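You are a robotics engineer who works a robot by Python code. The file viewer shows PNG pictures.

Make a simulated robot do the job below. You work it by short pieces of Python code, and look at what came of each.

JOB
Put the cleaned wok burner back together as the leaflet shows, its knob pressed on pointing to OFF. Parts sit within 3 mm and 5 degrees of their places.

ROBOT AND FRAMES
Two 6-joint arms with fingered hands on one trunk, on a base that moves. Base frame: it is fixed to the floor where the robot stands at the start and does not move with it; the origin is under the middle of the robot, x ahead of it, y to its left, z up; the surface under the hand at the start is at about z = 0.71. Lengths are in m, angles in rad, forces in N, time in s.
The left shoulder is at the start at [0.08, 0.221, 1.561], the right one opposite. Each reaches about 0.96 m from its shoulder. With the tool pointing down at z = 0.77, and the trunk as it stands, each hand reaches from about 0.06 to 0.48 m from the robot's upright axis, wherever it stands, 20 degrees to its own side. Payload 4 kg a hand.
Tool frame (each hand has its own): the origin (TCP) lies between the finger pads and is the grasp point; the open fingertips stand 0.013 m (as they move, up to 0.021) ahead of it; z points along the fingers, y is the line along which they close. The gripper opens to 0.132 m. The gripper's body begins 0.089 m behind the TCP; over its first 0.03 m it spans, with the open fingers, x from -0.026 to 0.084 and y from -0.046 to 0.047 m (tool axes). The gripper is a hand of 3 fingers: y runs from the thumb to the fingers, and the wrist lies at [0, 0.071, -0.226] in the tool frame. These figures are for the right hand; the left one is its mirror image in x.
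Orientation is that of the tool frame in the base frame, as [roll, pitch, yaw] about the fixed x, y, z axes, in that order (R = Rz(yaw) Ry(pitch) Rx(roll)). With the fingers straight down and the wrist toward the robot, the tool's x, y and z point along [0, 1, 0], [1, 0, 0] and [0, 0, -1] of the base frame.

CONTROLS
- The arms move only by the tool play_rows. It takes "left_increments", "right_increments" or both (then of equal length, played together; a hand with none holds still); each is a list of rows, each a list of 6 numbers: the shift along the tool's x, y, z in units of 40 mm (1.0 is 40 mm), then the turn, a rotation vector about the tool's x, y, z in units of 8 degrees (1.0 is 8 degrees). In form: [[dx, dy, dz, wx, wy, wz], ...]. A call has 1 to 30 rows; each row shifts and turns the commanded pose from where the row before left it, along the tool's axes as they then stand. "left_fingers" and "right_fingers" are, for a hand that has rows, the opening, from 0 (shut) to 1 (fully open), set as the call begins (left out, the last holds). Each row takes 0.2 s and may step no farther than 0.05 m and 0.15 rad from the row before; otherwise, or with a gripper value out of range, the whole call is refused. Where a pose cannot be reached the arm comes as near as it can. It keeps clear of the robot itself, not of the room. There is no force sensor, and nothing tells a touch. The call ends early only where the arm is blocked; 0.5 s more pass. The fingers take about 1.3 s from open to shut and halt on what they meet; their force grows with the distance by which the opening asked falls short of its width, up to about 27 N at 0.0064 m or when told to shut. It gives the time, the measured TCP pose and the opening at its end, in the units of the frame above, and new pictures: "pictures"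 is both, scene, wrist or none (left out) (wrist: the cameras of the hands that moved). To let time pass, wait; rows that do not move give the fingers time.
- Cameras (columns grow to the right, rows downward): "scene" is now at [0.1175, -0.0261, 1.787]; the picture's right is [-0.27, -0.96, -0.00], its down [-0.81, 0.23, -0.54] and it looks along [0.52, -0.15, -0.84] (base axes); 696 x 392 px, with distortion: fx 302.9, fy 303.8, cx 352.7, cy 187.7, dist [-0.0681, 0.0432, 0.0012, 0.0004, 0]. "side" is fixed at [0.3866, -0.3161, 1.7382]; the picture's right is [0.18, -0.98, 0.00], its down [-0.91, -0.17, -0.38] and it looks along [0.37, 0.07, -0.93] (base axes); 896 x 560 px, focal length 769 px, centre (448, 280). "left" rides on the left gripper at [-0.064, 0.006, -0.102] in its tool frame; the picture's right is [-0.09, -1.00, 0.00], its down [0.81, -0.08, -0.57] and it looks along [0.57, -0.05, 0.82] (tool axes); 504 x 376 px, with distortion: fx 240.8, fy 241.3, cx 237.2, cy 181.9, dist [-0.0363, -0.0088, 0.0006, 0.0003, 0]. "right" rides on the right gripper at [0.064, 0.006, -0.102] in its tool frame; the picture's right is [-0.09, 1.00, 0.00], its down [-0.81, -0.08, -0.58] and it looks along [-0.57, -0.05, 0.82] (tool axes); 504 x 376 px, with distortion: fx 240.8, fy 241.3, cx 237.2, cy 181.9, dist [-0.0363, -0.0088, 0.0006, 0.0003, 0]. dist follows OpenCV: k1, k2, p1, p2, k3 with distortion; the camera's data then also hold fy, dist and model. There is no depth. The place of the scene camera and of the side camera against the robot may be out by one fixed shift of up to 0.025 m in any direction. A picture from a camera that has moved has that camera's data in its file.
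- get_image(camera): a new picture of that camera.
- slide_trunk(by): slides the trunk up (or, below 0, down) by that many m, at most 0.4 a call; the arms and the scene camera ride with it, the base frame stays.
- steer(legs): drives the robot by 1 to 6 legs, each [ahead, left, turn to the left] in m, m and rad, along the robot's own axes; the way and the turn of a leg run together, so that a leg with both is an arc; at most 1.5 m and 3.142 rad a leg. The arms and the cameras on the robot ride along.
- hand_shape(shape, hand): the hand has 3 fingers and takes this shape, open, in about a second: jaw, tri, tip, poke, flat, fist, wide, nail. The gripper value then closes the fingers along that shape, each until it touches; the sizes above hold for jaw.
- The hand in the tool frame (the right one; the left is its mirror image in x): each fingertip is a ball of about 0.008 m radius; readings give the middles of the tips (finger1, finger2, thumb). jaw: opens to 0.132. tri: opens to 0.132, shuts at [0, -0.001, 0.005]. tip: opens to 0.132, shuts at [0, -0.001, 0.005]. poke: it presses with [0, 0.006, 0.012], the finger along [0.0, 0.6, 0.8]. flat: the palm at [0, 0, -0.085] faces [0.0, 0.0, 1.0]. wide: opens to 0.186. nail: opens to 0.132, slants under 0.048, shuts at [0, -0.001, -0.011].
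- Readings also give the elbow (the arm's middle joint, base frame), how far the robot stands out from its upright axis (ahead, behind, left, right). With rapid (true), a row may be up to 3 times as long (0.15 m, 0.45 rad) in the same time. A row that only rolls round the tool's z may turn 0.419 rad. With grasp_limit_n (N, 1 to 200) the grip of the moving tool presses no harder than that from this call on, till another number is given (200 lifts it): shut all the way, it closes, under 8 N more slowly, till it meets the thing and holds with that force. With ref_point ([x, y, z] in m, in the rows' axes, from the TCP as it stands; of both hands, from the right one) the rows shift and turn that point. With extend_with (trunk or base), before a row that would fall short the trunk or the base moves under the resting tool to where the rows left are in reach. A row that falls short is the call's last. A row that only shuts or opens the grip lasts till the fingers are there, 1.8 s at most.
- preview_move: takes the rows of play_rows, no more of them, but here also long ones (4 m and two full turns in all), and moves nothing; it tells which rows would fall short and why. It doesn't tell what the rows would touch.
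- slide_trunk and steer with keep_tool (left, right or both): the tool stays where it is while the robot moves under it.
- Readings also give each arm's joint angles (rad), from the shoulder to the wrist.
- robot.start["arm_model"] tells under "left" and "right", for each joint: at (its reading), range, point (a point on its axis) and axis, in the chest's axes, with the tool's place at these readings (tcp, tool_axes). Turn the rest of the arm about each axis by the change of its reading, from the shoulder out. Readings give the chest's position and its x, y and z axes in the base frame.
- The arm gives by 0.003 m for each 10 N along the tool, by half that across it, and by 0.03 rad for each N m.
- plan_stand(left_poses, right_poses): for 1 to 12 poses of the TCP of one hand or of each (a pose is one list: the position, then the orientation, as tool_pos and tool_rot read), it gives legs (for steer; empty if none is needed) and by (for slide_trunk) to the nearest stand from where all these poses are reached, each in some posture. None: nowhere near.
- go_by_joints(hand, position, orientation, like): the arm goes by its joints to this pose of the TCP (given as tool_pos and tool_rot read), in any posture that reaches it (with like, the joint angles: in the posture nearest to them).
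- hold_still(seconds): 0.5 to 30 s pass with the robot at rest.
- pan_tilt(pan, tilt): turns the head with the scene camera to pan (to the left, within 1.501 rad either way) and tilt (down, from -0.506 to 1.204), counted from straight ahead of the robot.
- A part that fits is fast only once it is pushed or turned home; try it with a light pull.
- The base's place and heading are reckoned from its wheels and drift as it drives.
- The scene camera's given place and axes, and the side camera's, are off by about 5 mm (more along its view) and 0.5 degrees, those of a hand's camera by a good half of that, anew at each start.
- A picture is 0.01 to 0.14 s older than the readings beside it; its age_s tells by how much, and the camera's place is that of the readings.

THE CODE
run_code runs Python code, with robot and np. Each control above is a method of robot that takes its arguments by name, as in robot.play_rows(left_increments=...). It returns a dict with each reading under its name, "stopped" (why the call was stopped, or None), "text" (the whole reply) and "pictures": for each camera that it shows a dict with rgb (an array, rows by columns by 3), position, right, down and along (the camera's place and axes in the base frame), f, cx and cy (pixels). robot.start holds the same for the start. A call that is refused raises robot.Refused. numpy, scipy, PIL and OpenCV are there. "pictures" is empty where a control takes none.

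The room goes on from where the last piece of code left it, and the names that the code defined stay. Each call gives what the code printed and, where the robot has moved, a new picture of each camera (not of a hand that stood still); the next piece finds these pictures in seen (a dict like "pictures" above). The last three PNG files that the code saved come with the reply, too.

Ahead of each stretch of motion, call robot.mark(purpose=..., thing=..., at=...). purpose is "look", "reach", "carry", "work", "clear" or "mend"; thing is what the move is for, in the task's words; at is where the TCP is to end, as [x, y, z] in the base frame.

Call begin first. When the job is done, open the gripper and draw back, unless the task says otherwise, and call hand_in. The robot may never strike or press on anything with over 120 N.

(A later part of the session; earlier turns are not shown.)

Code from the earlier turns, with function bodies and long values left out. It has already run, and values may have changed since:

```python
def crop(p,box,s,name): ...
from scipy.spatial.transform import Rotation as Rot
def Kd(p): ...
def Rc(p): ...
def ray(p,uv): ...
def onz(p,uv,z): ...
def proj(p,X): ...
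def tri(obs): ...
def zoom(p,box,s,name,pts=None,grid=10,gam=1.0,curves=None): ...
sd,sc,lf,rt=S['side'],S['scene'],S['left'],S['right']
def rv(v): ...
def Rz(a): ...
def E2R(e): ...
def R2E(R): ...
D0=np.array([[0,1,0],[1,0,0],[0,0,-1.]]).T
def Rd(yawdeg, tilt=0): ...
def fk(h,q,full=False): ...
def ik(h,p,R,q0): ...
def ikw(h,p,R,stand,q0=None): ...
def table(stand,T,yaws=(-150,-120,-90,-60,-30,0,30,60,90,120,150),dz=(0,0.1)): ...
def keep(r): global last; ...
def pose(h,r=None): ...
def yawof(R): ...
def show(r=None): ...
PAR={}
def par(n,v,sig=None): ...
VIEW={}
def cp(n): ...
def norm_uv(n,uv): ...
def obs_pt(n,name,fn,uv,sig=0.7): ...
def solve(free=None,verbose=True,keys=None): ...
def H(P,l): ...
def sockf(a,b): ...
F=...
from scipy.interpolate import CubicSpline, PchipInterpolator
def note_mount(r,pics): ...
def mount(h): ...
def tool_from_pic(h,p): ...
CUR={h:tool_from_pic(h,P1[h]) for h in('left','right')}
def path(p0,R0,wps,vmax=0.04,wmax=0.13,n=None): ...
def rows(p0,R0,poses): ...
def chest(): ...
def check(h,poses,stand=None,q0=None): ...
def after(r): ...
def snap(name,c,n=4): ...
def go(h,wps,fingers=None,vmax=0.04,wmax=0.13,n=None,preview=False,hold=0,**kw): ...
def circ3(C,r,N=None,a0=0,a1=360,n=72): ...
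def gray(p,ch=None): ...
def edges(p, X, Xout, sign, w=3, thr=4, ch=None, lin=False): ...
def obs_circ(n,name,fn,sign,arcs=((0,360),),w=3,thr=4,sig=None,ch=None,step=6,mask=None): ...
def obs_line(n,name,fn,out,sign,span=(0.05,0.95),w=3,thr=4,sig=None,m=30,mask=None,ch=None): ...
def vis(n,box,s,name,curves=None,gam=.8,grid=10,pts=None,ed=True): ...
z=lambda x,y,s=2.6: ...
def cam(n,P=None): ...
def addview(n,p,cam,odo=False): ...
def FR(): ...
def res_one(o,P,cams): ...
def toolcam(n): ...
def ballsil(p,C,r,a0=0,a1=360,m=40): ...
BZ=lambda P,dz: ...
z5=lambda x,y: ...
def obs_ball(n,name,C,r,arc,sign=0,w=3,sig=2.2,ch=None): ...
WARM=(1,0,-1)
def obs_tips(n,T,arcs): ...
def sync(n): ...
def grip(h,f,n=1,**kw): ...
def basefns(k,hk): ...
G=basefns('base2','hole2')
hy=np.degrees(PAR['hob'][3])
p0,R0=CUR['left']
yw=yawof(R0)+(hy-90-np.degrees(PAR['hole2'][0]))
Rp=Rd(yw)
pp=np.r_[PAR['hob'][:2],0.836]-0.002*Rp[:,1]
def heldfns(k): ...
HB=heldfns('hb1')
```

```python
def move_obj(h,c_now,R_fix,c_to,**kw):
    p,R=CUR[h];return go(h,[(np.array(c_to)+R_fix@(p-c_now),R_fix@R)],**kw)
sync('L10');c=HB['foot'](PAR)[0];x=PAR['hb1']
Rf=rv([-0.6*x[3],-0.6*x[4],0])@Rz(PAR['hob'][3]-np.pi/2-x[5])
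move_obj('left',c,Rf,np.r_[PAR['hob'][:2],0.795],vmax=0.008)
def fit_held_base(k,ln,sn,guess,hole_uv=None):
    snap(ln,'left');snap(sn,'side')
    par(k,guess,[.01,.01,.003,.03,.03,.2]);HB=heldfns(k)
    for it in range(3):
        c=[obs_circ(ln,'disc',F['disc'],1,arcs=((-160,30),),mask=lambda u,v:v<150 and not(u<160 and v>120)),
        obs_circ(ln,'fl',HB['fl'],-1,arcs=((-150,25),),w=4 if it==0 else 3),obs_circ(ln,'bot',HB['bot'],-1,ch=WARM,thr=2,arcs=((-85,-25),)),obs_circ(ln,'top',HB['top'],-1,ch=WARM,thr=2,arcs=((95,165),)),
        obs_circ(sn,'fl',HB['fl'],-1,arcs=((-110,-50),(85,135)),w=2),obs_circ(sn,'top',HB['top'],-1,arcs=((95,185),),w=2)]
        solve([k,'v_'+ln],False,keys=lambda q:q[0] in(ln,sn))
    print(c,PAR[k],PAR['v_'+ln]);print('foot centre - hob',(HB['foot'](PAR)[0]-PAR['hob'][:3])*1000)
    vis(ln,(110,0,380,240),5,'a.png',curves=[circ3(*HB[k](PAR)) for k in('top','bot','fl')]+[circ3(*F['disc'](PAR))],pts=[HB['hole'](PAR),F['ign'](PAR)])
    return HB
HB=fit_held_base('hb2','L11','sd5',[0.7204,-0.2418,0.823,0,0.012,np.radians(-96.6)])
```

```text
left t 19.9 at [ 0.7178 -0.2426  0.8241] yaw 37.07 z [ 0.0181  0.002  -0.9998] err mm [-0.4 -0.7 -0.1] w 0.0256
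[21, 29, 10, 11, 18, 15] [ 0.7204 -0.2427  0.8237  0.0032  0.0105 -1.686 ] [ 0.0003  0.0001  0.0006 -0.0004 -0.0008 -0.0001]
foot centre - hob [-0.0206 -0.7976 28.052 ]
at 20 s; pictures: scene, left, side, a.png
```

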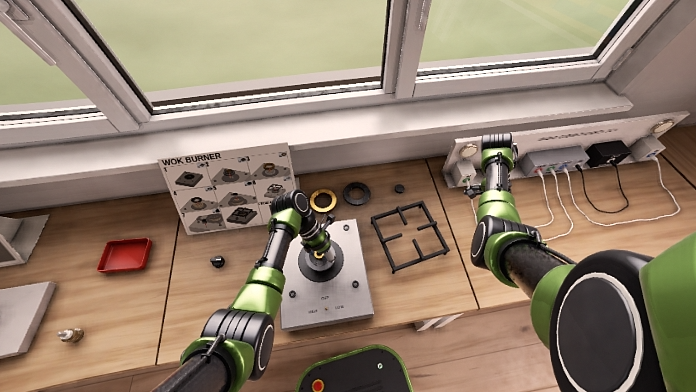

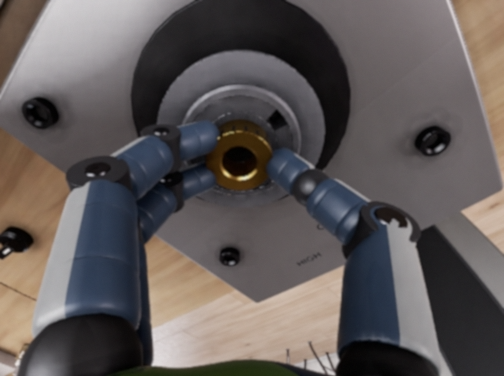

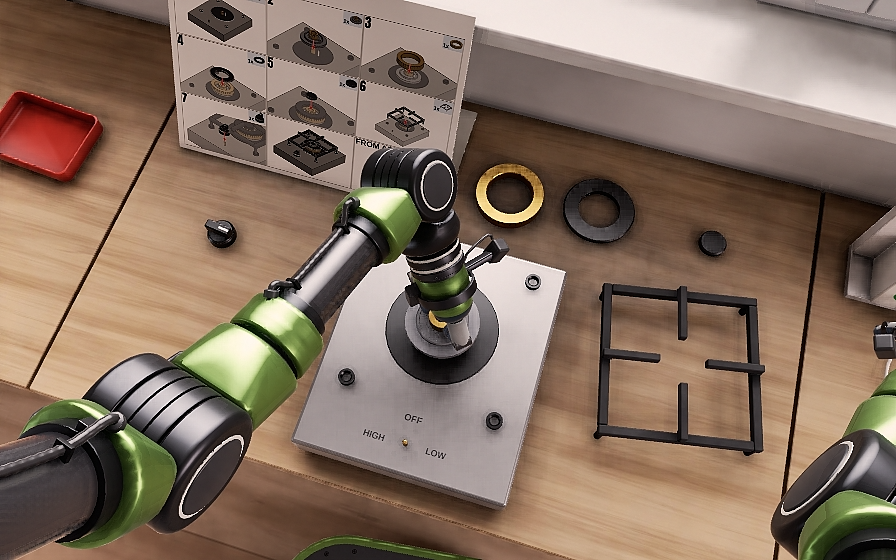

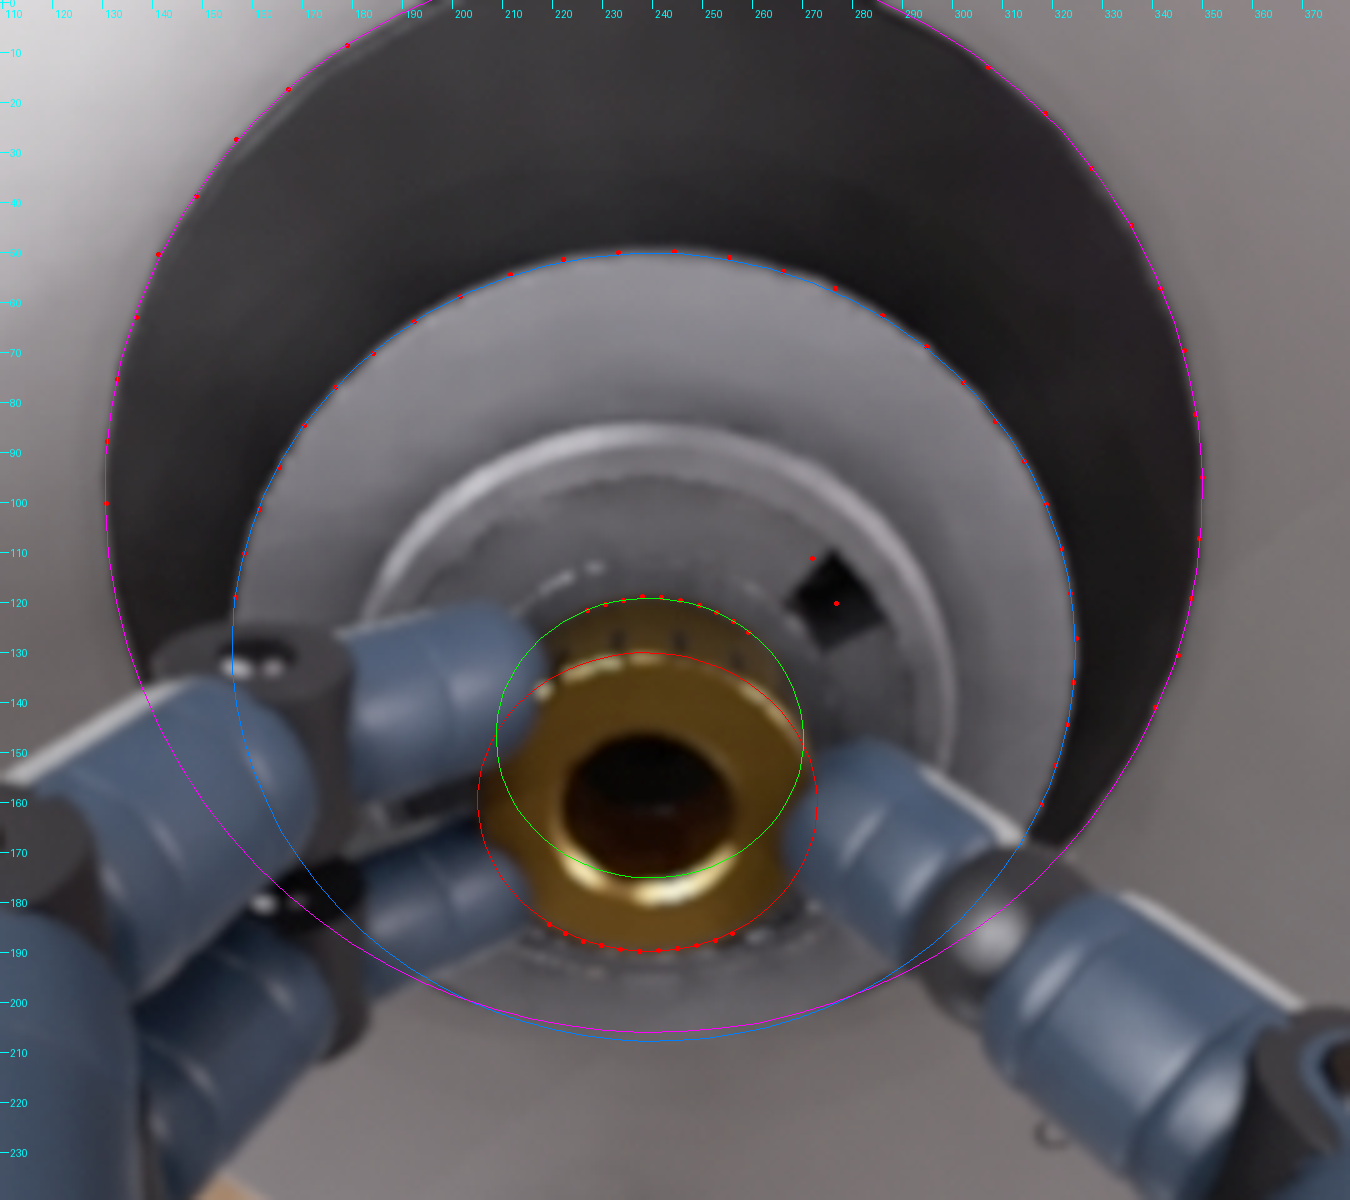

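```python
sync('L11');p0,R0=CUR['left']
go('left',[(p0+[0,0.0008,-0.003],R0),(p0+[0,0.0008,-0.017],R0)],vmax=0.004)
HB=fit_held_base('hb3','L12','sd6',[0.7204,-0.2418,0.807,0,0.01,np.radians(-96.6)])
```

```text
left t 21.6 at [ 0.7188 -0.2433  0.8085] yaw 37.07 z [ 0.0157  0.002  -0.9999] err mm [ 0.7 -1.5  0.8] w 0.0256
[20, 29, 10, 11, 18, 15] [ 0.721  -0.2421  0.8069  0.0016  0.0141 -1.686 ] [-0.0001  0.0012 -0.0005  0.0006 -0.0008 -0.0003]
foot centre - hob [ 0.4462 -0.1826 11.237 ]
at 22 s; pictures: scene, left, side, a.png
```

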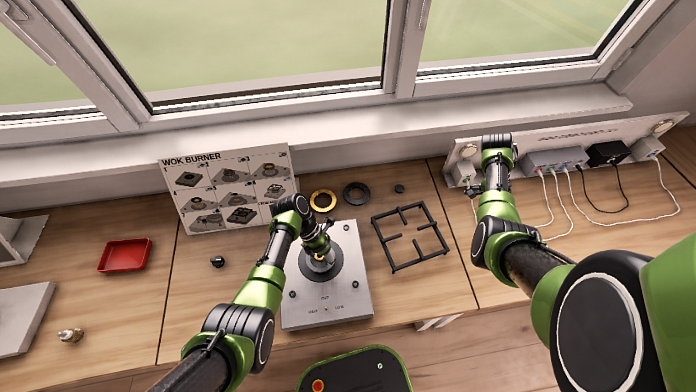

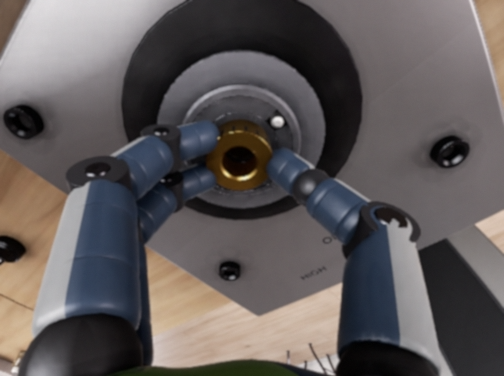

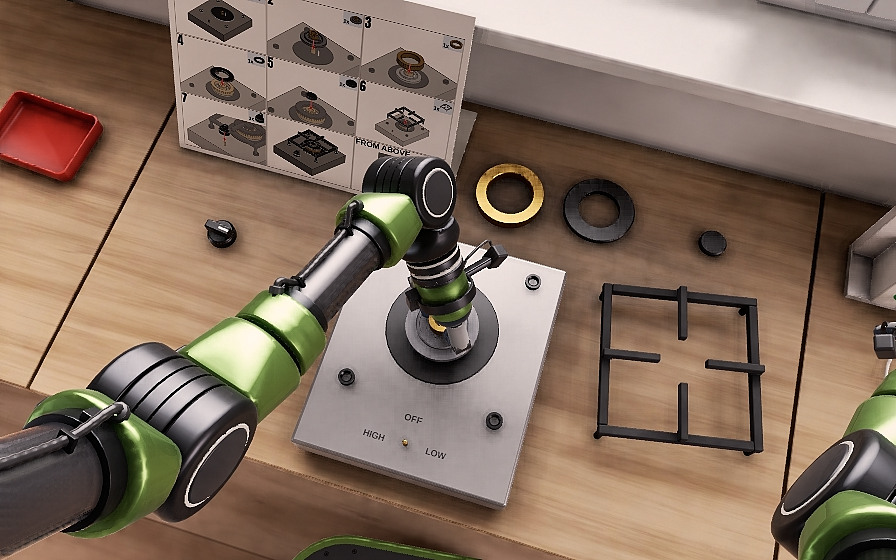

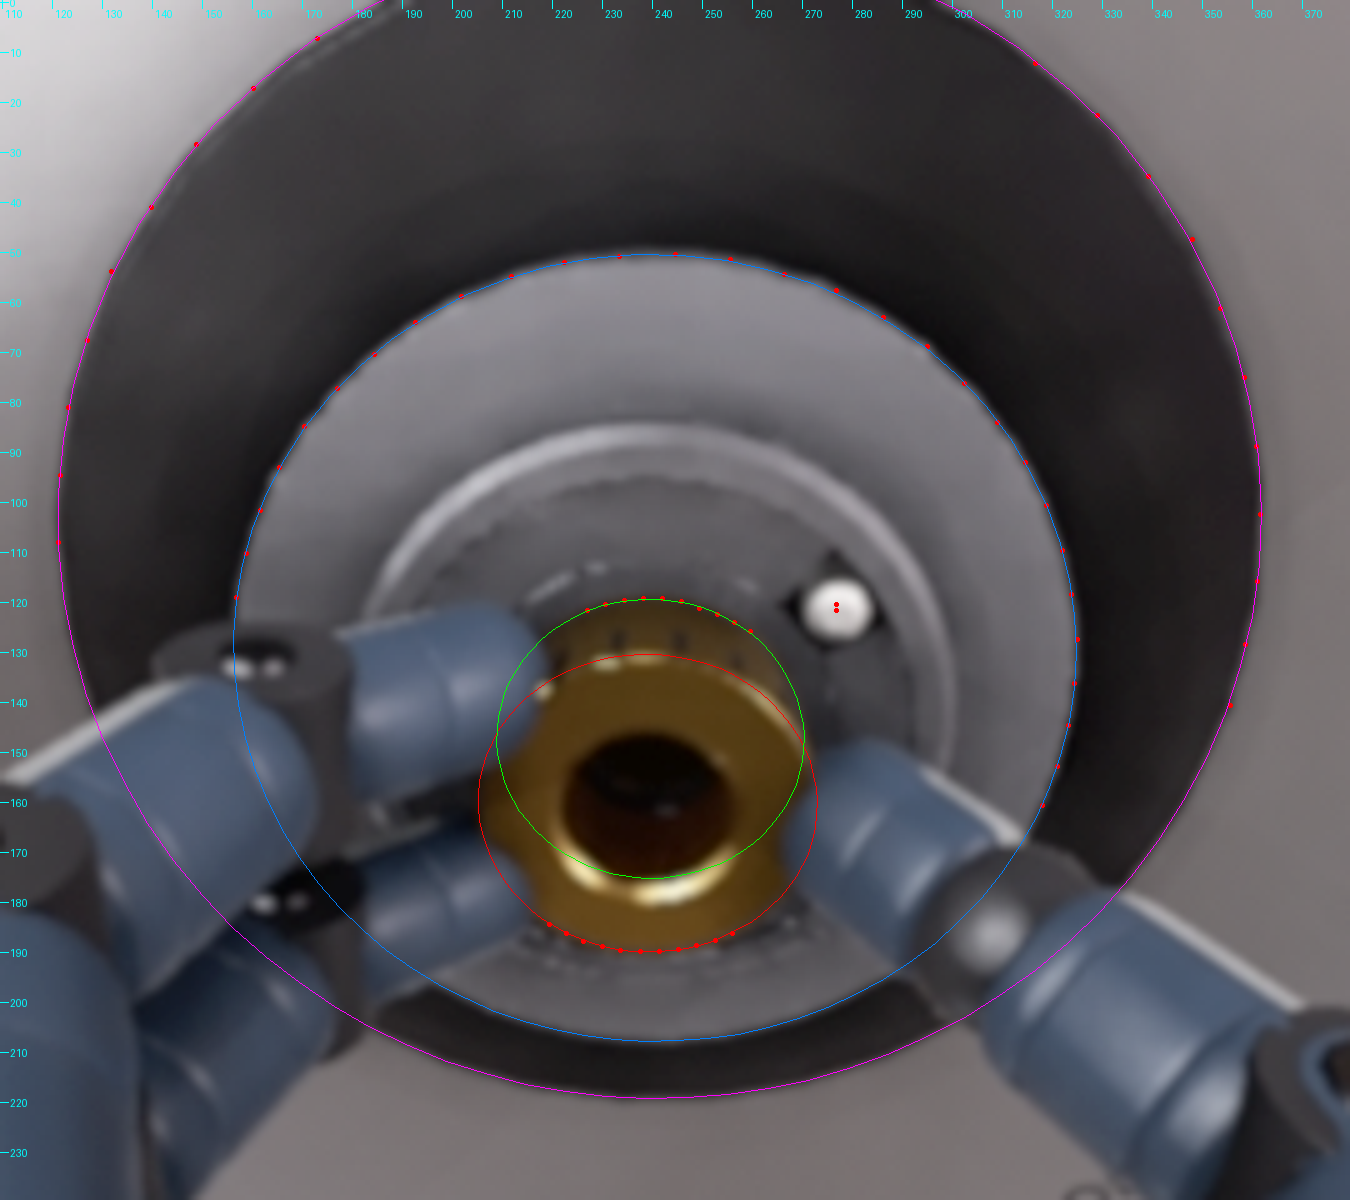

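```python
sync('L12');p0,R0=CUR['left']
go('left',[(p0+[-0.0002,0.0001,-0.0118],R0)],vmax=0.005)
HB=fit_held_base('hb4','L13','sd7',[0.7204,-0.2418,0.796,0,0.0,np.radians(-96.6)])
```

```text
left t 22.9 at [ 0.7193 -0.2414  0.7993] yaw 36.99 z [ 0.0198  0.0011 -0.9998] err mm [0.7 0.6 3.1] w 0.0261
[20, 29, 10, 11, 18, 15] [ 0.7207 -0.242   0.7993  0.0018  0.0076 -1.686 ] [-0.0005 -0.0006  0.     -0.001   0.0001  0.0003]
foot centre - hob [ 0.3871 -0.1481  3.6873]
at 23 s; pictures: scene, left, side, a.png
```

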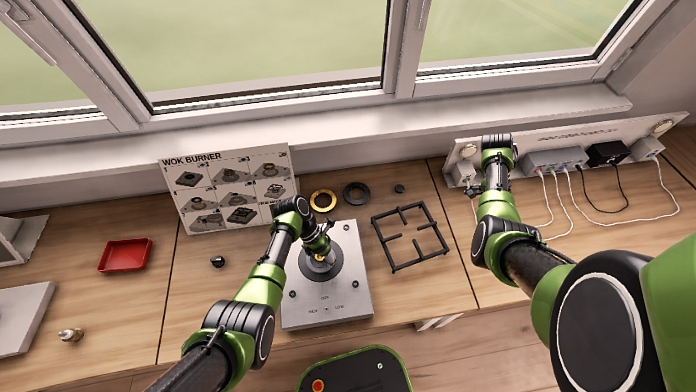

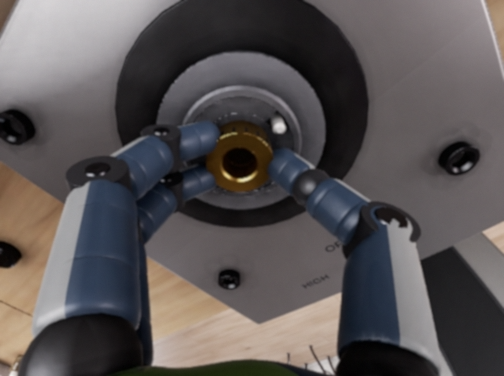

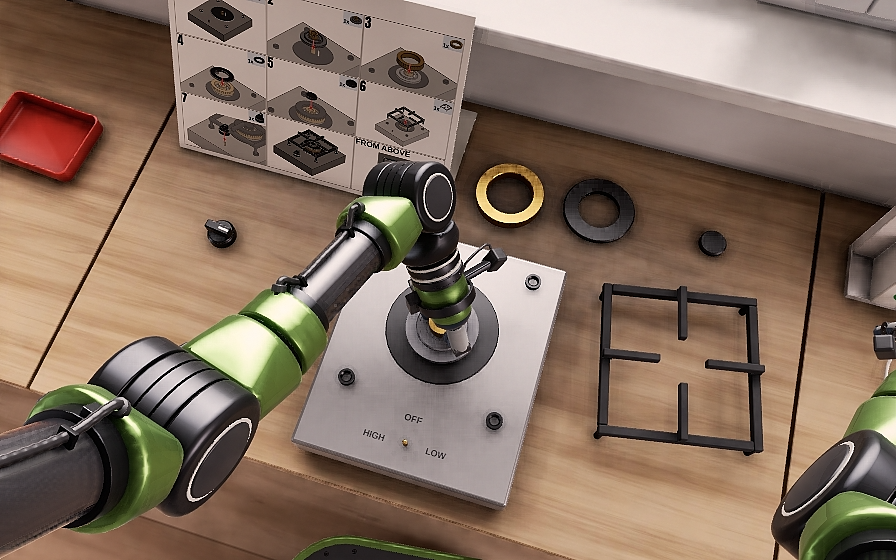

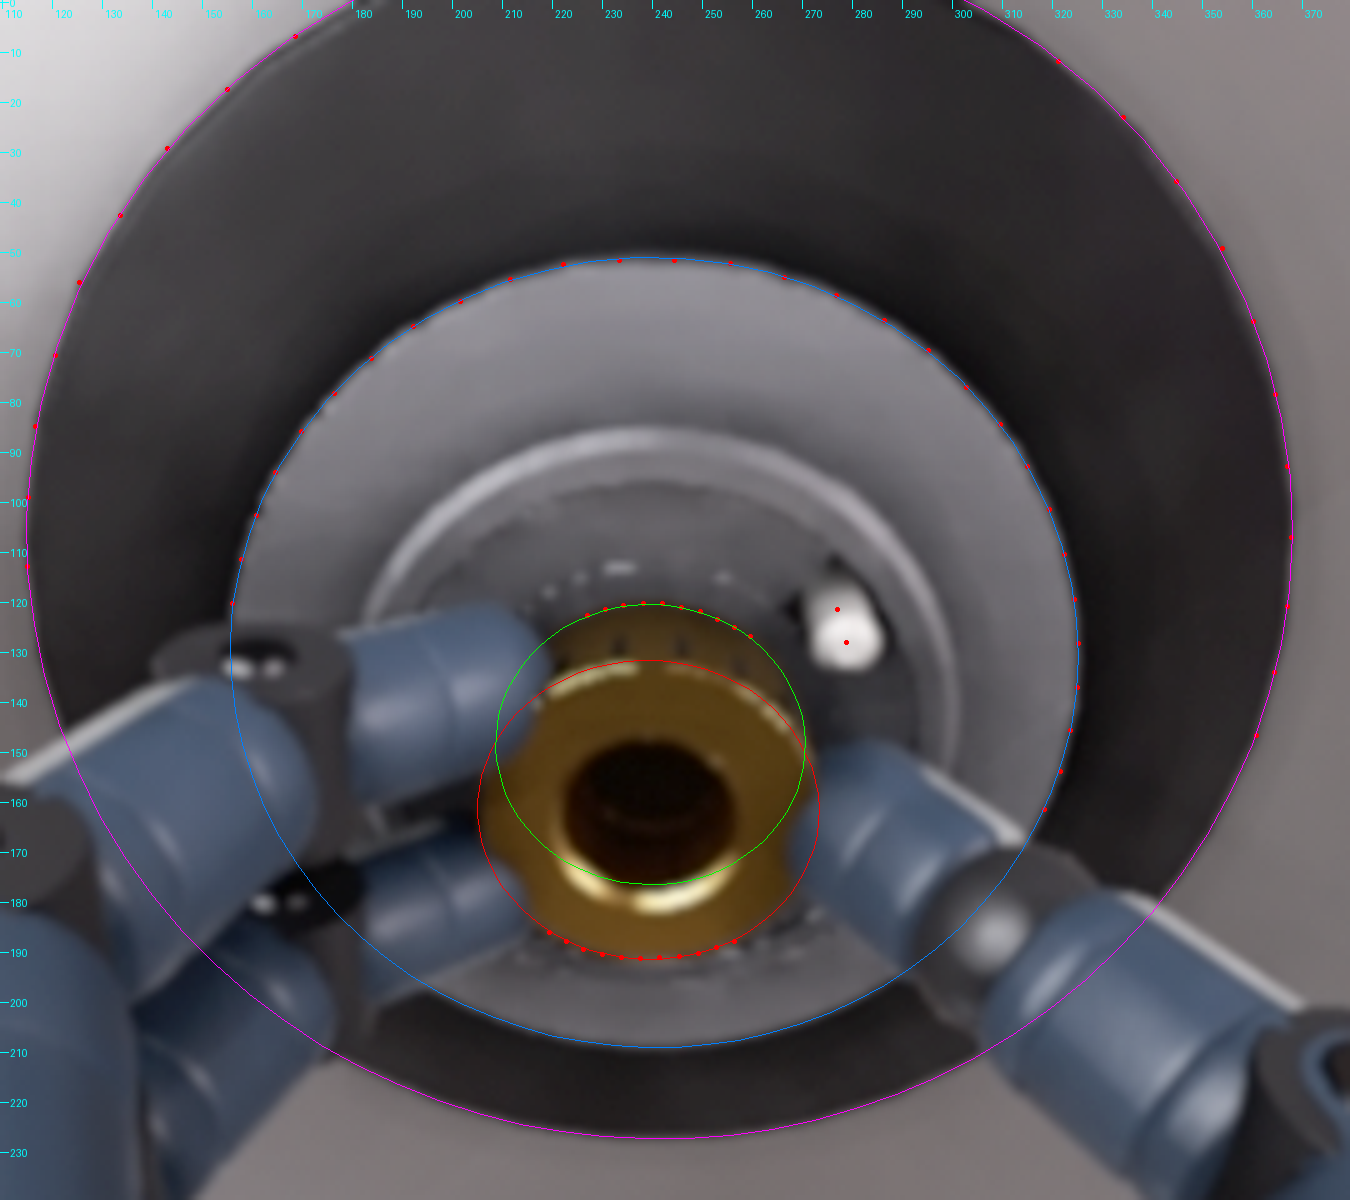

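```python
PAR['table'][:]=0.710
c=cp('sd0')
print('leaf BR',onz(c,(442,216),0.712),'flap',onz(c,(475,112),0.712),'BL',onz(c,(180,147),0.712))
print('wall foot',[onz(c,uv,0.71) for uv in [(480,110),(820,191)]])
zoom(sd,(420,0,700,240),4.5,'a.png',gam=.7,grid=20)
zoom(VIEW['L2']['p'],(0,0,250,200),5,'b.png',gam=.7,grid=20)
zoom(VIEW['L1']['p'],(0,0,250,200),5,'c.png',gam=.7,grid=20)
print(onz(c,(509.5,192.3),0.724),onz(c,(598.5,209.3),0.718),onz(c,(712.3,242),0.72))
T2=dict(crown=('right',[0.961,-0.30,0.724]),ring=('right',[0.957,-0.434,0.722]),cap=('right',[0.932,-0.6,0.724]),Rhob=('right',[0.72,-0.242,0.79]),Lwait=('left',[0.68,0.0,0.8]))
for z_ in (1.26,1.29): table((0.2345,-0.24,0.003,z_),T2,yaws=(-160,-150,-135,-120,-105,-90,0,90,105,120,135),dz=(0,0.09))
```

```text
leaf BR [ 0.9111 -0.2069  0.712 ] flap [ 1.0993 -0.2251  0.712 ] BL [0.9571 0.2108 0.712 ]
wall foot [array([ 1.1057, -0.232 ,  0.71  ]), array([ 1.0527, -0.7568,  0.71  ])]
[ 0.9612 -0.2993  0.724 ] [ 0.9594 -0.4324  0.718 ] [ 0.9343 -0.5993  0.72  ]
stand (0.2345, -0.24, 0.003, 1.26)
           -160   -150   -135   -120   -105    -90      0     90    105    120    135
   crown  -0.01   0.19   0.48   0.67   0.56  -9.00  -9.00  -9.00  -9.00   0.28   0.58
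    ring   0.21   0.40   0.65   0.54   0.41   0.29  -9.00   0.18   0.38   0.50   0.62
     cap   0.49   0.63   0.51   0.39   0.26  -9.00  -9.00   0.35   0.48   0.60   0.47
    Rhob  -0.29  -0.11   0.11   0.30   0.21   0.10  -0.70  -0.41  -0.27  -0.13   0.01
   Lwait   0.11   0.19   0.14   0.03  -0.09  -0.22  -0.98  -0.27  -0.14  -0.01   0.10
stand (0.2345, -0.24, 0.003, 1.29)
           -160   -150   -135   -120   -105    -90      0     90    105    120    135
   crown  -0.00   0.21   0.52   0.58   0.26  -9.00  -9.00  -9.00  -9.00  -9.00   0.36
    ring   0.23   0.43   0.71   0.60   0.46  -9.00  -9.00  -9.00   0.35   0.57   0.69
     cap   0.52   0.69   0.58   0.45   0.23  -9.00  -9.00   0.42   0.54   0.66   0.51
    Rhob  -0.30  -0.11   0.13   0.36   0.28   0.16  -0.64  -0.36  -0.22  -0.08   0.06
   Lwait   0.13   0.23   0.22   0.10  -0.03  -0.17  -0.90  -0.22  -0.08   0.06   0.18
at 23 s; pictures: a.png, b.png, c.png
```

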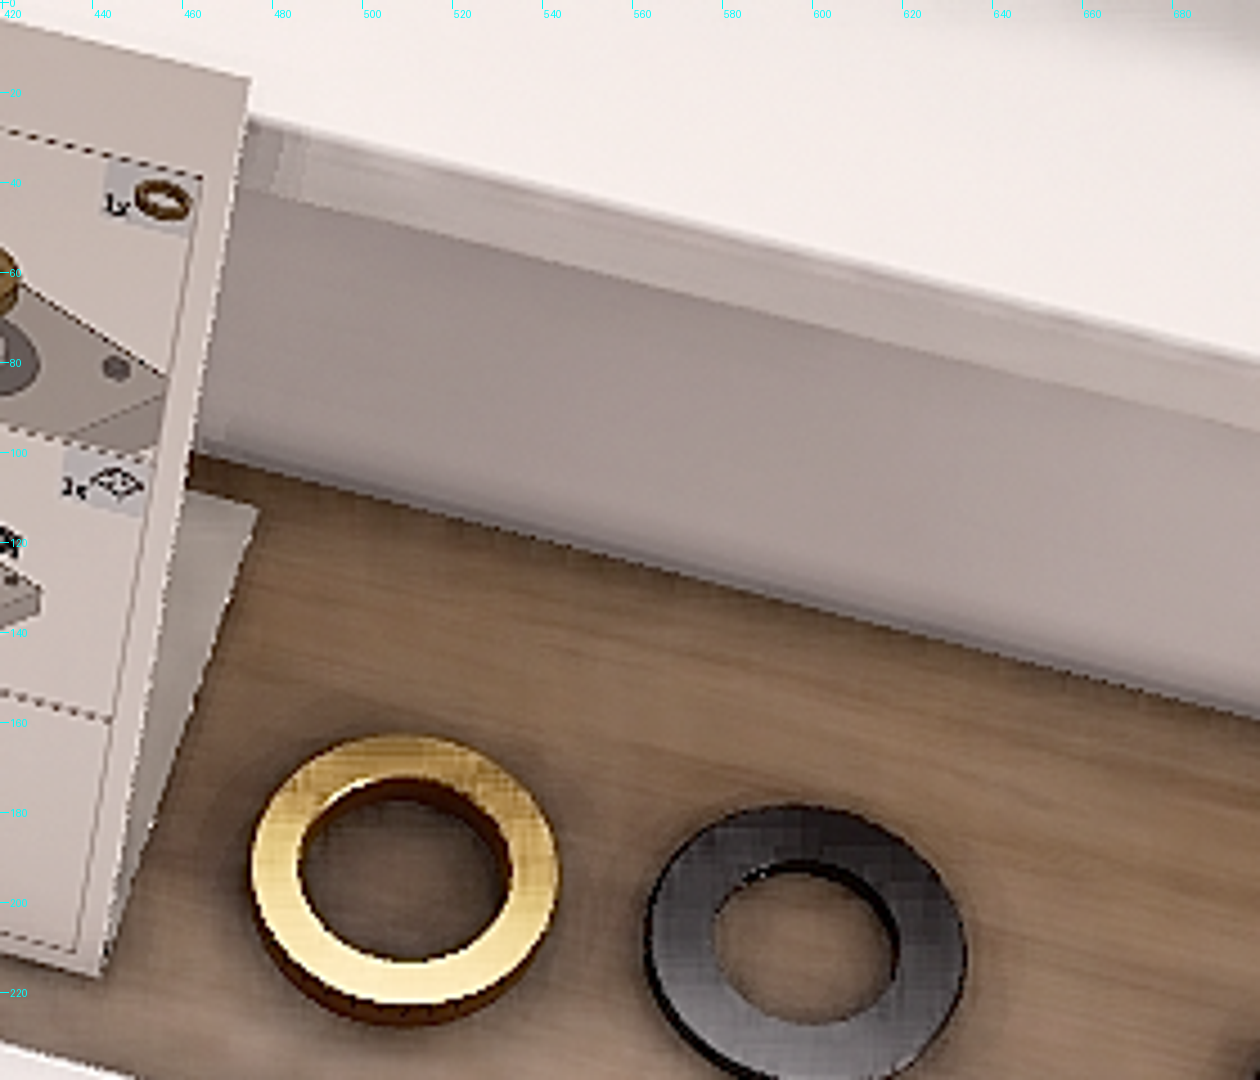

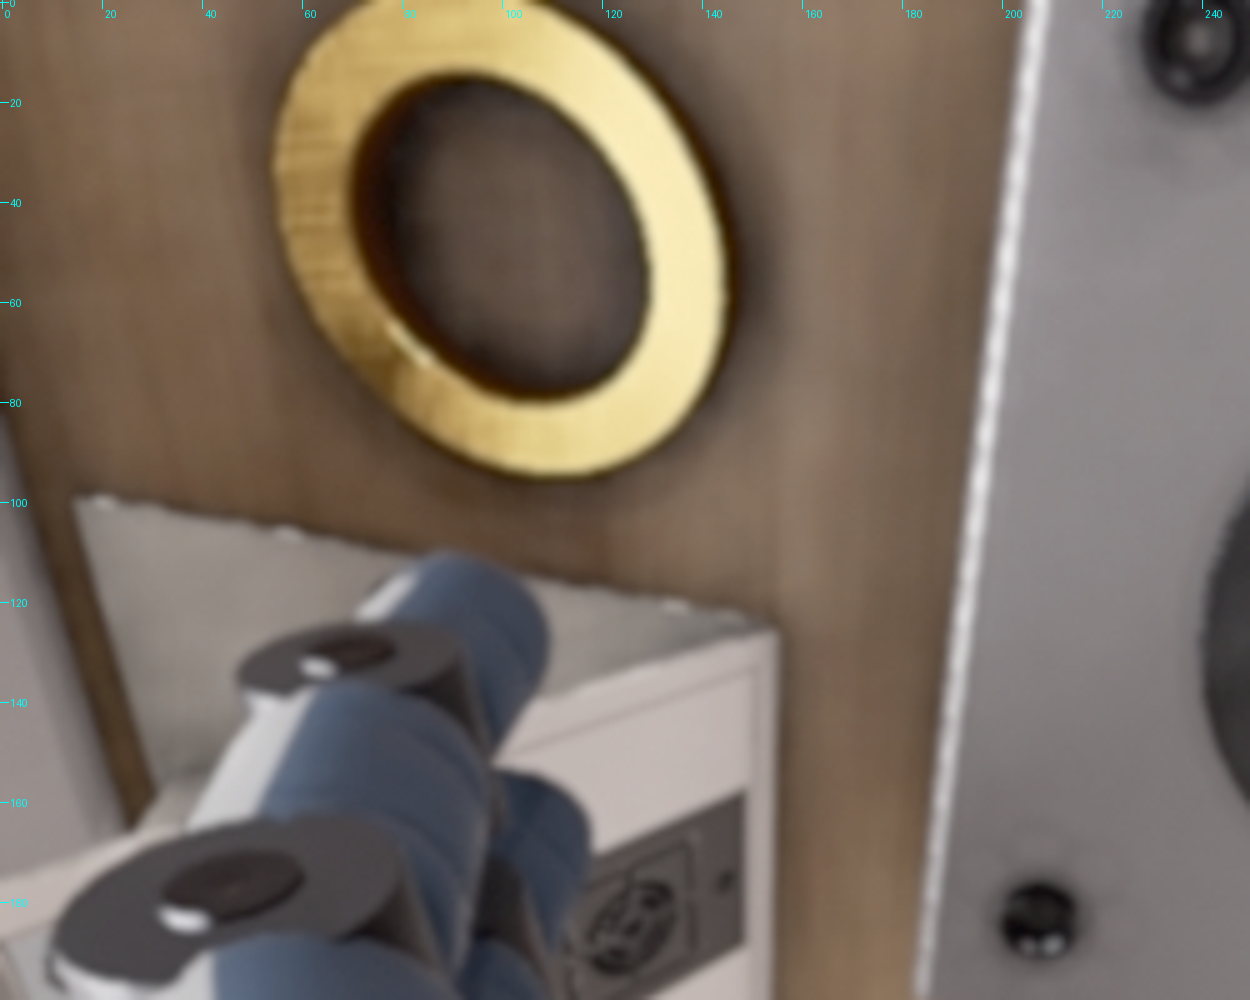

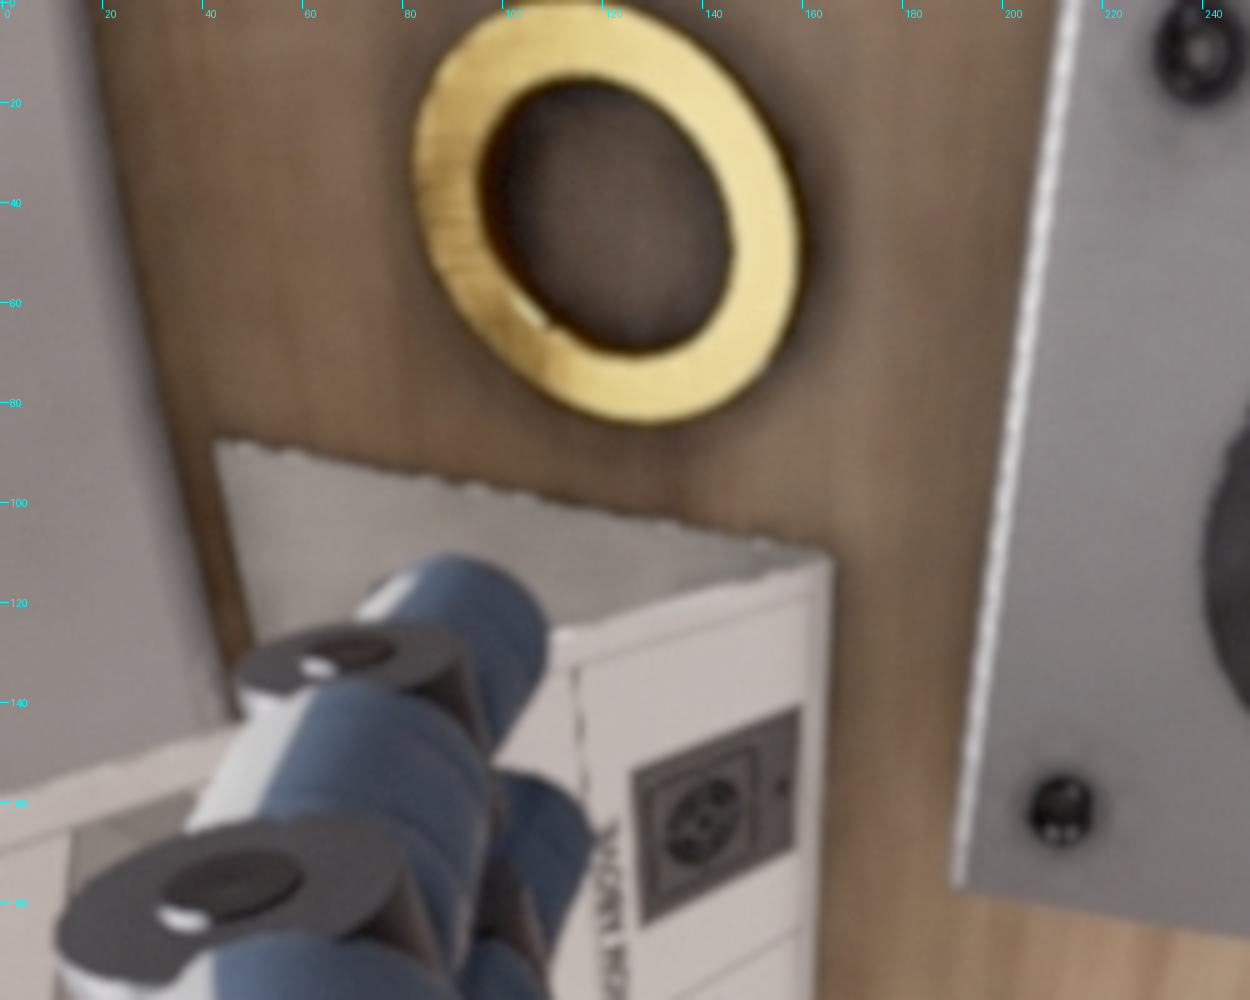

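```python
def go2(wl,wr,fl=None,fr=None,vmax=0.04,wmax=0.13,preview=False,pre=0,**kw):
    n=max(len(path(*CUR['left'],wl,vmax,wmax)),len(path(*CUR['right'],wr,vmax,wmax)))
    PS={h:path(*CUR[h],w,vmax,wmax,n) for h,w in(('left',wl),('right',wr))}
    return play2(PS,fl,fr,preview,**kw)
def play2(PS,fl=None,fr=None,preview=False,**kw):
    a={h+'_increments':rows(*CUR[h],PS[h]) for h in PS}
    tx=robot.preview_move(**a)['text']
    if preview:
        for h in PS: print(h,len(PS[h]),check(h,PS[h]))
        print(tx);return PS
    if 'every row is in reach' not in tx: raise RuntimeError(tx)
    if fl is not None:a['left_fingers']=float(fl)
    if fr is not None:a['right_fingers']=float(fr)
    r=after(robot.play_rows(pictures='wrist',**a,**kw))
    for l in r['text'].split('\n'):
        if 'reach' in l or 'block' in l or 'short' in l: print(l)
    for h in PS:
        p,R=CUR[h];print(h,'t',r['time'],'at',p,'yaw %.2f'%yawof(R),'z',R[:,2],'err mm',np.round((p-PS[h][-1][0])*1000,1),'w',r[h+'_grip_width'])
    return r
snap('R1','right');sync('L13');p0,R0=CUR['left']
wl=[(p0+[0,0,0.05],Rd(42)),([0.735,-0.12,0.87],Rd(85)),([0.75,0.04,0.86],Rd(130))]
wr=[([0.72,-0.74,0.875],Rd(-20,-12)),([0.76,-0.62,0.885],Rd(-80,-10)),([0.80,-0.47,0.89],Rd(-135))]
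PS=go2(wl,wr,preview=True,wmax=0.145)
st=(0.2345,-0.24,0.003,1.28)
for h in PS: print(check(h,[PS[h][-1]],st,check(h,PS[h])[1]))
```

```text
left 19 ([0.35, 0.29, 0.26, 0.28, 0.3, 0.32, 0.34, 0.37, 0.4, 0.43, 0.46, 0.49, 0.53, 0.56, 0.6, 0.64, 0.67, 0.71, 0.72], array([ 0.275 ,  0.0722,  0.    ,  1.4744,  0.6551, -1.2883,  1.8867]))
right 19 ([0.02, 0.01, 0.02, 0.01, -0.0, -0.01, 0.0, 0.02, 0.05, 0.1, 0.15, 0.21, 0.28, 0.37, 0.46, 0.56, 0.67, 0.76, 0.8], array([ 0.143 ,  0.1551,  0.    ,  1.4566,  0.582 , -1.2107,  2.1201]))
right hand would fall short: row 6 (row 6: joint 5 at its end (1 is at the shoulder); short by 0.009 m and 0.07 rad; another posture of the arm reaches the last pose; with extend_with the robot looks for a place from which the rows are in reach)
left fingertips at the last pose, as now bent (base frame): [[0.747, 0.062, 0.851], [0.728, 0.047, 0.851], [0.764, 0.023, 0.853]]
right fingertips at the last pose, as now bent (base frame): [[0.756, -0.529, 0.886], [0.739, -0.512, 0.886], [0.853, -0.415, 0.887]]
([0.2], array([ 0.2736,  0.1822,  0.    ,  2.0042,  0.6446, -1.8034,  2.2708]))
([0.27], array([ 0.1436,  0.2987,  0.    ,  1.9356,  0.5494, -1.7415,  2.4511]))
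at 23 s; pictures: scene, side
```

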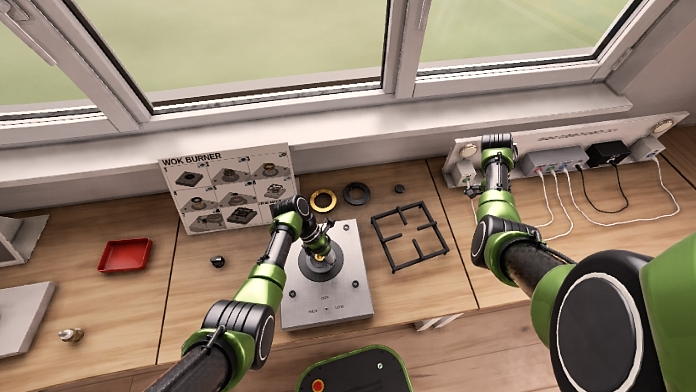

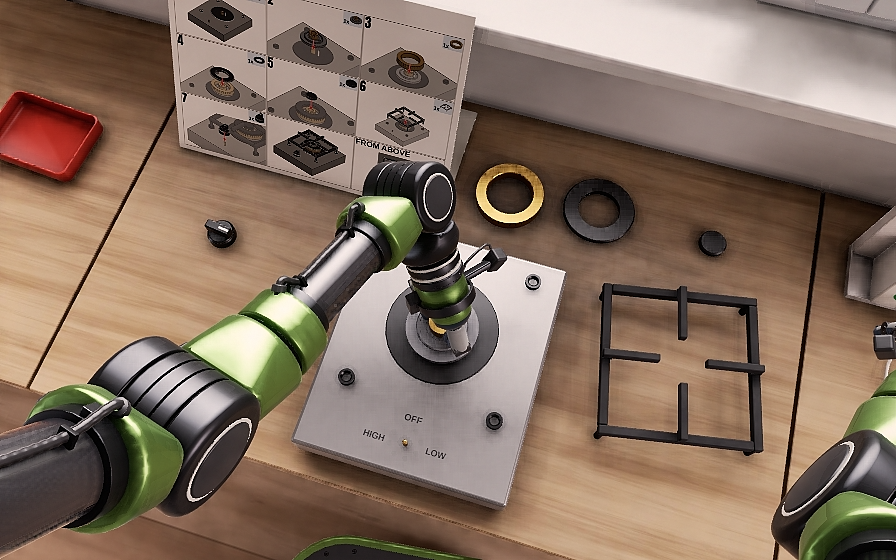

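```python
wr=[([0.72,-0.74,0.865],Rd(-16,-20)),([0.755,-0.63,0.875],Rd(-75,-16)),([0.80,-0.47,0.89],Rd(-135))]
PS=go2(wl,wr,preview=True,wmax=0.14)
if min(check('right',PS['right'])[0][2:])>0.04:
    robot.mark(purpose='clear',thing='burner base',at=[0.75,0.04,0.86])
    R0=CUR['left'][1]
    up=list(R0.T@np.array([0,0,0.003])/0.04)
    r=after(robot.play_rows(left_increments=[[float(x) for x in up]+[0,0,0],[0]*6],left_fingers=0.42,pictures='wrist'))
    print(r['left_grip_width'],CUR['left'][0])
    snap('L14','left');vis('L14',(110,0,380,240),5,'a.png',curves=[circ3(*HB[k](PAR)) for k in('top','bot','fl')]+[circ3(*F['disc'](PAR))],pts=[HB['hole'](PAR),F['ign'](PAR)])
    if r['left_grip_width']>0.045: go2(wl,wr,wmax=0.14,fr=0.92)
```

```text
left 21 ([0.36, 0.29, 0.26, 0.27, 0.29, 0.31, 0.33, 0.35, 0.37, 0.4, 0.43, 0.46, 0.49, 0.52, 0.55, 0.58, 0.61, 0.64, 0.68, 0.71, 0.72], array([ 0.275 ,  0.0722,  0.    ,  1.4744,  0.6551, -1.2883,  1.8867]))
right 21 ([0.03, 0.08, 0.14, 0.13, 0.11, 0.1, 0.1, 0.1, 0.12, 0.14, 0.17, 0.21, 0.25, 0.3, 0.35, 0.42, 0.5, 0.59, 0.68, 0.76, 0.8], array([ 0.143 ,  0.1551,  0.    ,  1.4566,  0.582 , -1.2107,  2.1201]))
every row is in reach
left fingertips at the last pose, as now bent (base frame): [[0.747, 0.062, 0.851], [0.728, 0.047, 0.851], [0.764, 0.023, 0.853]]
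right fingertips at the last pose, as now bent (base frame): [[0.756, -0.529, 0.886], [0.739, -0.512, 0.886], [0.853, -0.415, 0.887]]
0.0574 [ 0.7186 -0.2427  0.797 ]
Traceback (most recent call last):
  File "code33", line 11, in <module>
    if r['left_grip_width']>0.045: go2(wl,wr,wmax=0.14,fr=0.92)
                                   ~~~^^^^^^^^^^^^^^^^^^^^^^^^^
  File "code32", line 5, in go2
    return play2(PS,fl,fr,preview,**kw)
  File "code32", line 15, in play2
    r=after(robot.play_rows(pictures='wrist',**a,**kw))
            ~~~~~~~~~~~~~~~^^^^^^^^^^^^^^^^^^^^^^^^^^^
Refused: row 2 steps farther than a row can; nothing moved
at 24 s; pictures: scene, left, side, a.png
```

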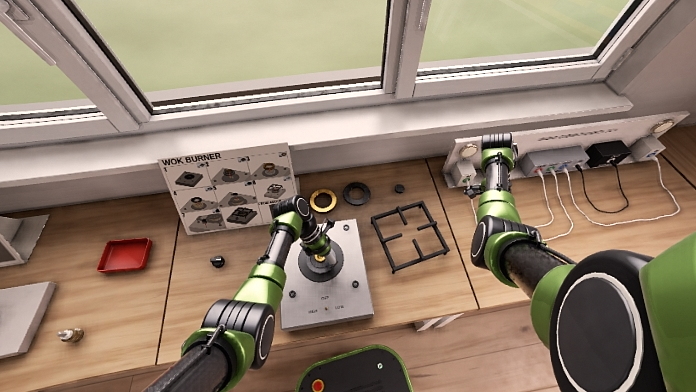

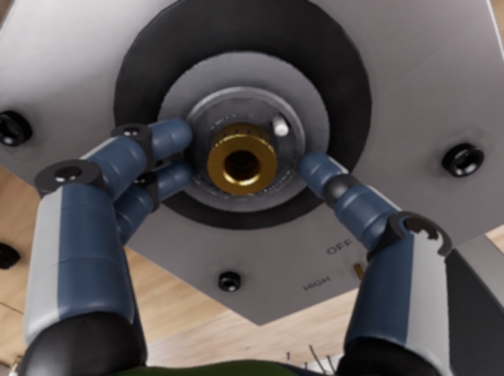

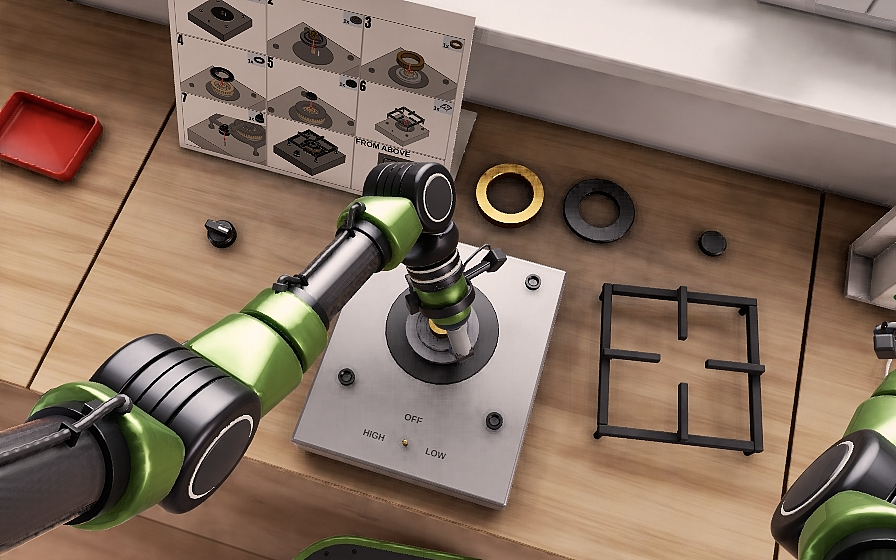

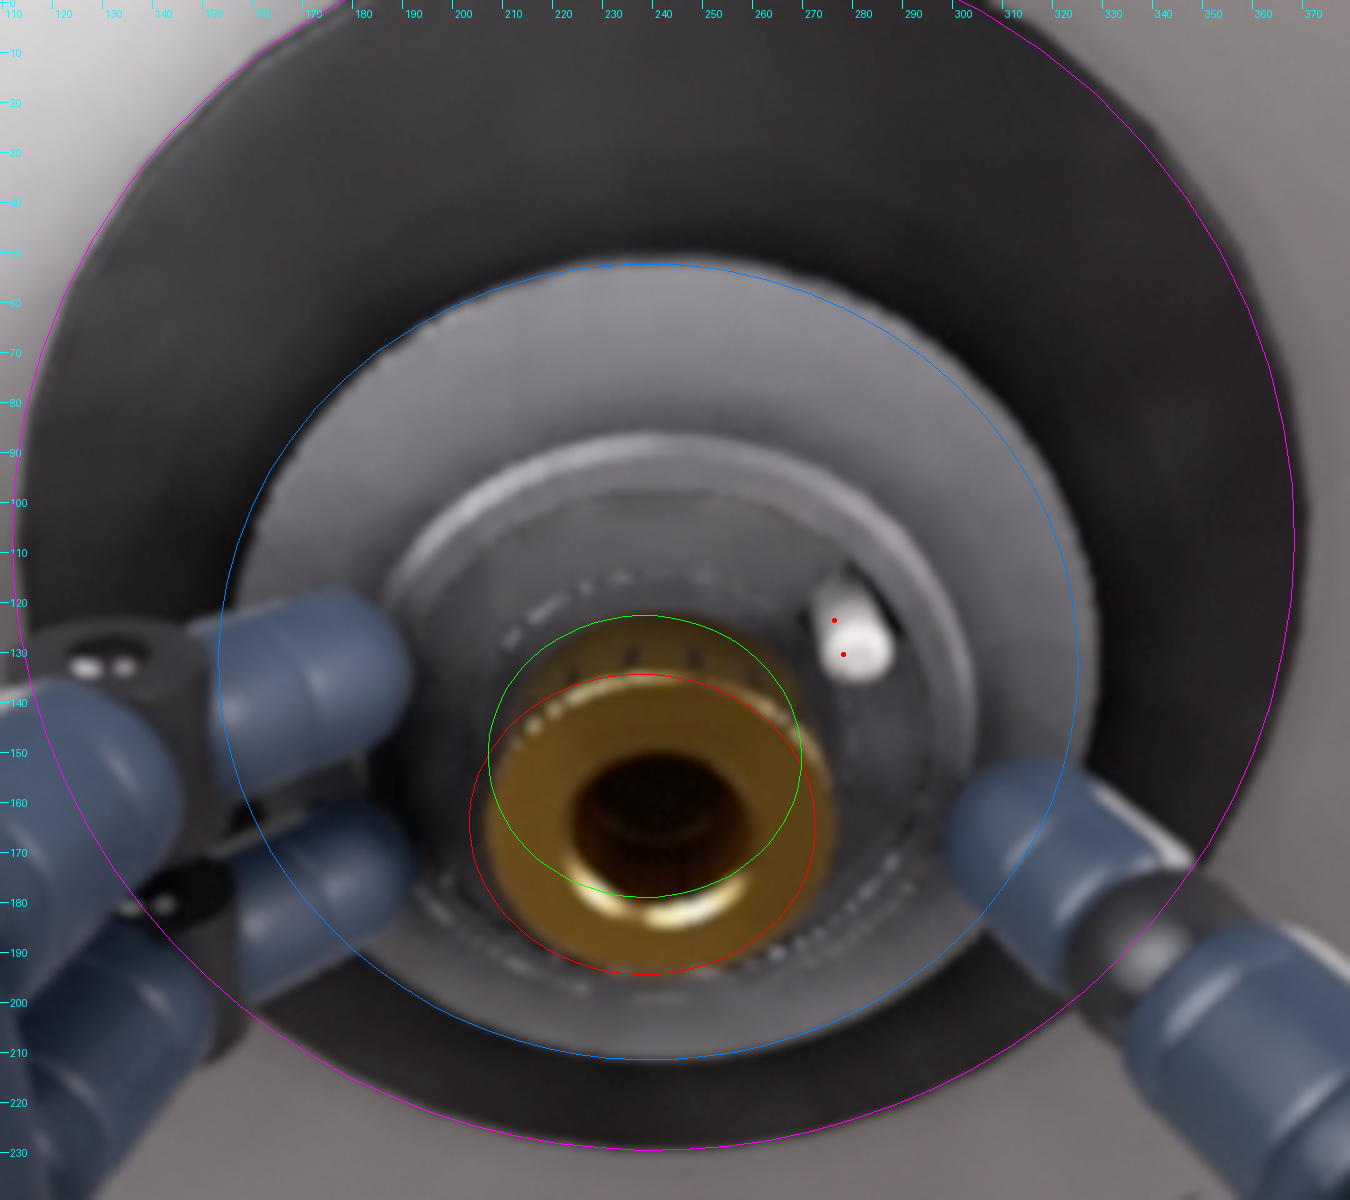

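```python
from scipy.spatial.transform import Slerp
def path(p0,R0,wps,vmax=0.04,wmax=0.13,n=None):
    P=np.array([p0]+[w[0] for w in wps],float);Rs=[R0]+[w[1] for w in wps]
    Y=np.unwrap([np.radians(yawof(R)) for R in Rs]);TL=np.array([Rot.from_matrix(D0.T@Rz(-y)@R).as_rotvec() for y,R in zip(Y,Rs)])
    an=np.array([Rot.from_matrix(b@a.T).magnitude() for a,b in zip(Rs[:-1],Rs[1:])])
    d=np.maximum(np.linalg.norm(np.diff(P,axis=0),axis=1)/vmax,an/wmax)+1e-6
    s=np.r_[0,np.cumsum(d)];f=PchipInterpolator(s,np.c_[P,Y,TL])
    mk=lambda v:(v[:3],Rz(v[3])@D0@rv(v[4:]))
    ss=np.linspace(0,s[-1],200);V=f(ss);RR=Rot.from_matrix([mk(v)[1] for v in V])
    L=np.r_[0,np.cumsum(np.maximum(np.linalg.norm(np.diff(V[:,:3],axis=0),axis=1)/vmax,(RR[1:]*RR[:-1].inv()).magnitude()/wmax)+1e-9)]
    W=lambda n:np.minimum(np.minimum(np.arange(n)+.7,n-np.arange(n)-.4),2.0)
    if n is None:
        n=2 if L[-1]>0.4 else 1
        while L[-1]*W(n).max()/W(n).sum()>1.02:n+=1
    u=np.cumsum(W(n))/W(n).sum()
    return [mk(f(x)) for x in np.interp(u*L[-1],L,ss)]
go2(wl,wr,wmax=0.143,fr=0.92)
snap('L15','left');snap('R2','right');sd8=snap('sd8','side')
```

```text
left t 29.2 at [0.7515 0.0395 0.8634] yaw 129.99 z [-0.0063 -0.0021 -1.    ] err mm [ 1.5 -0.5  3.4] w 0.0558
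right t 29.2 at [ 0.7989 -0.4704  0.8908] yaw -134.92 z [-0.0037  0.     -1.    ] err mm [-1.1 -0.4  0.8] w 0.1205
at 29 s; pictures: scene, right, left, side
```

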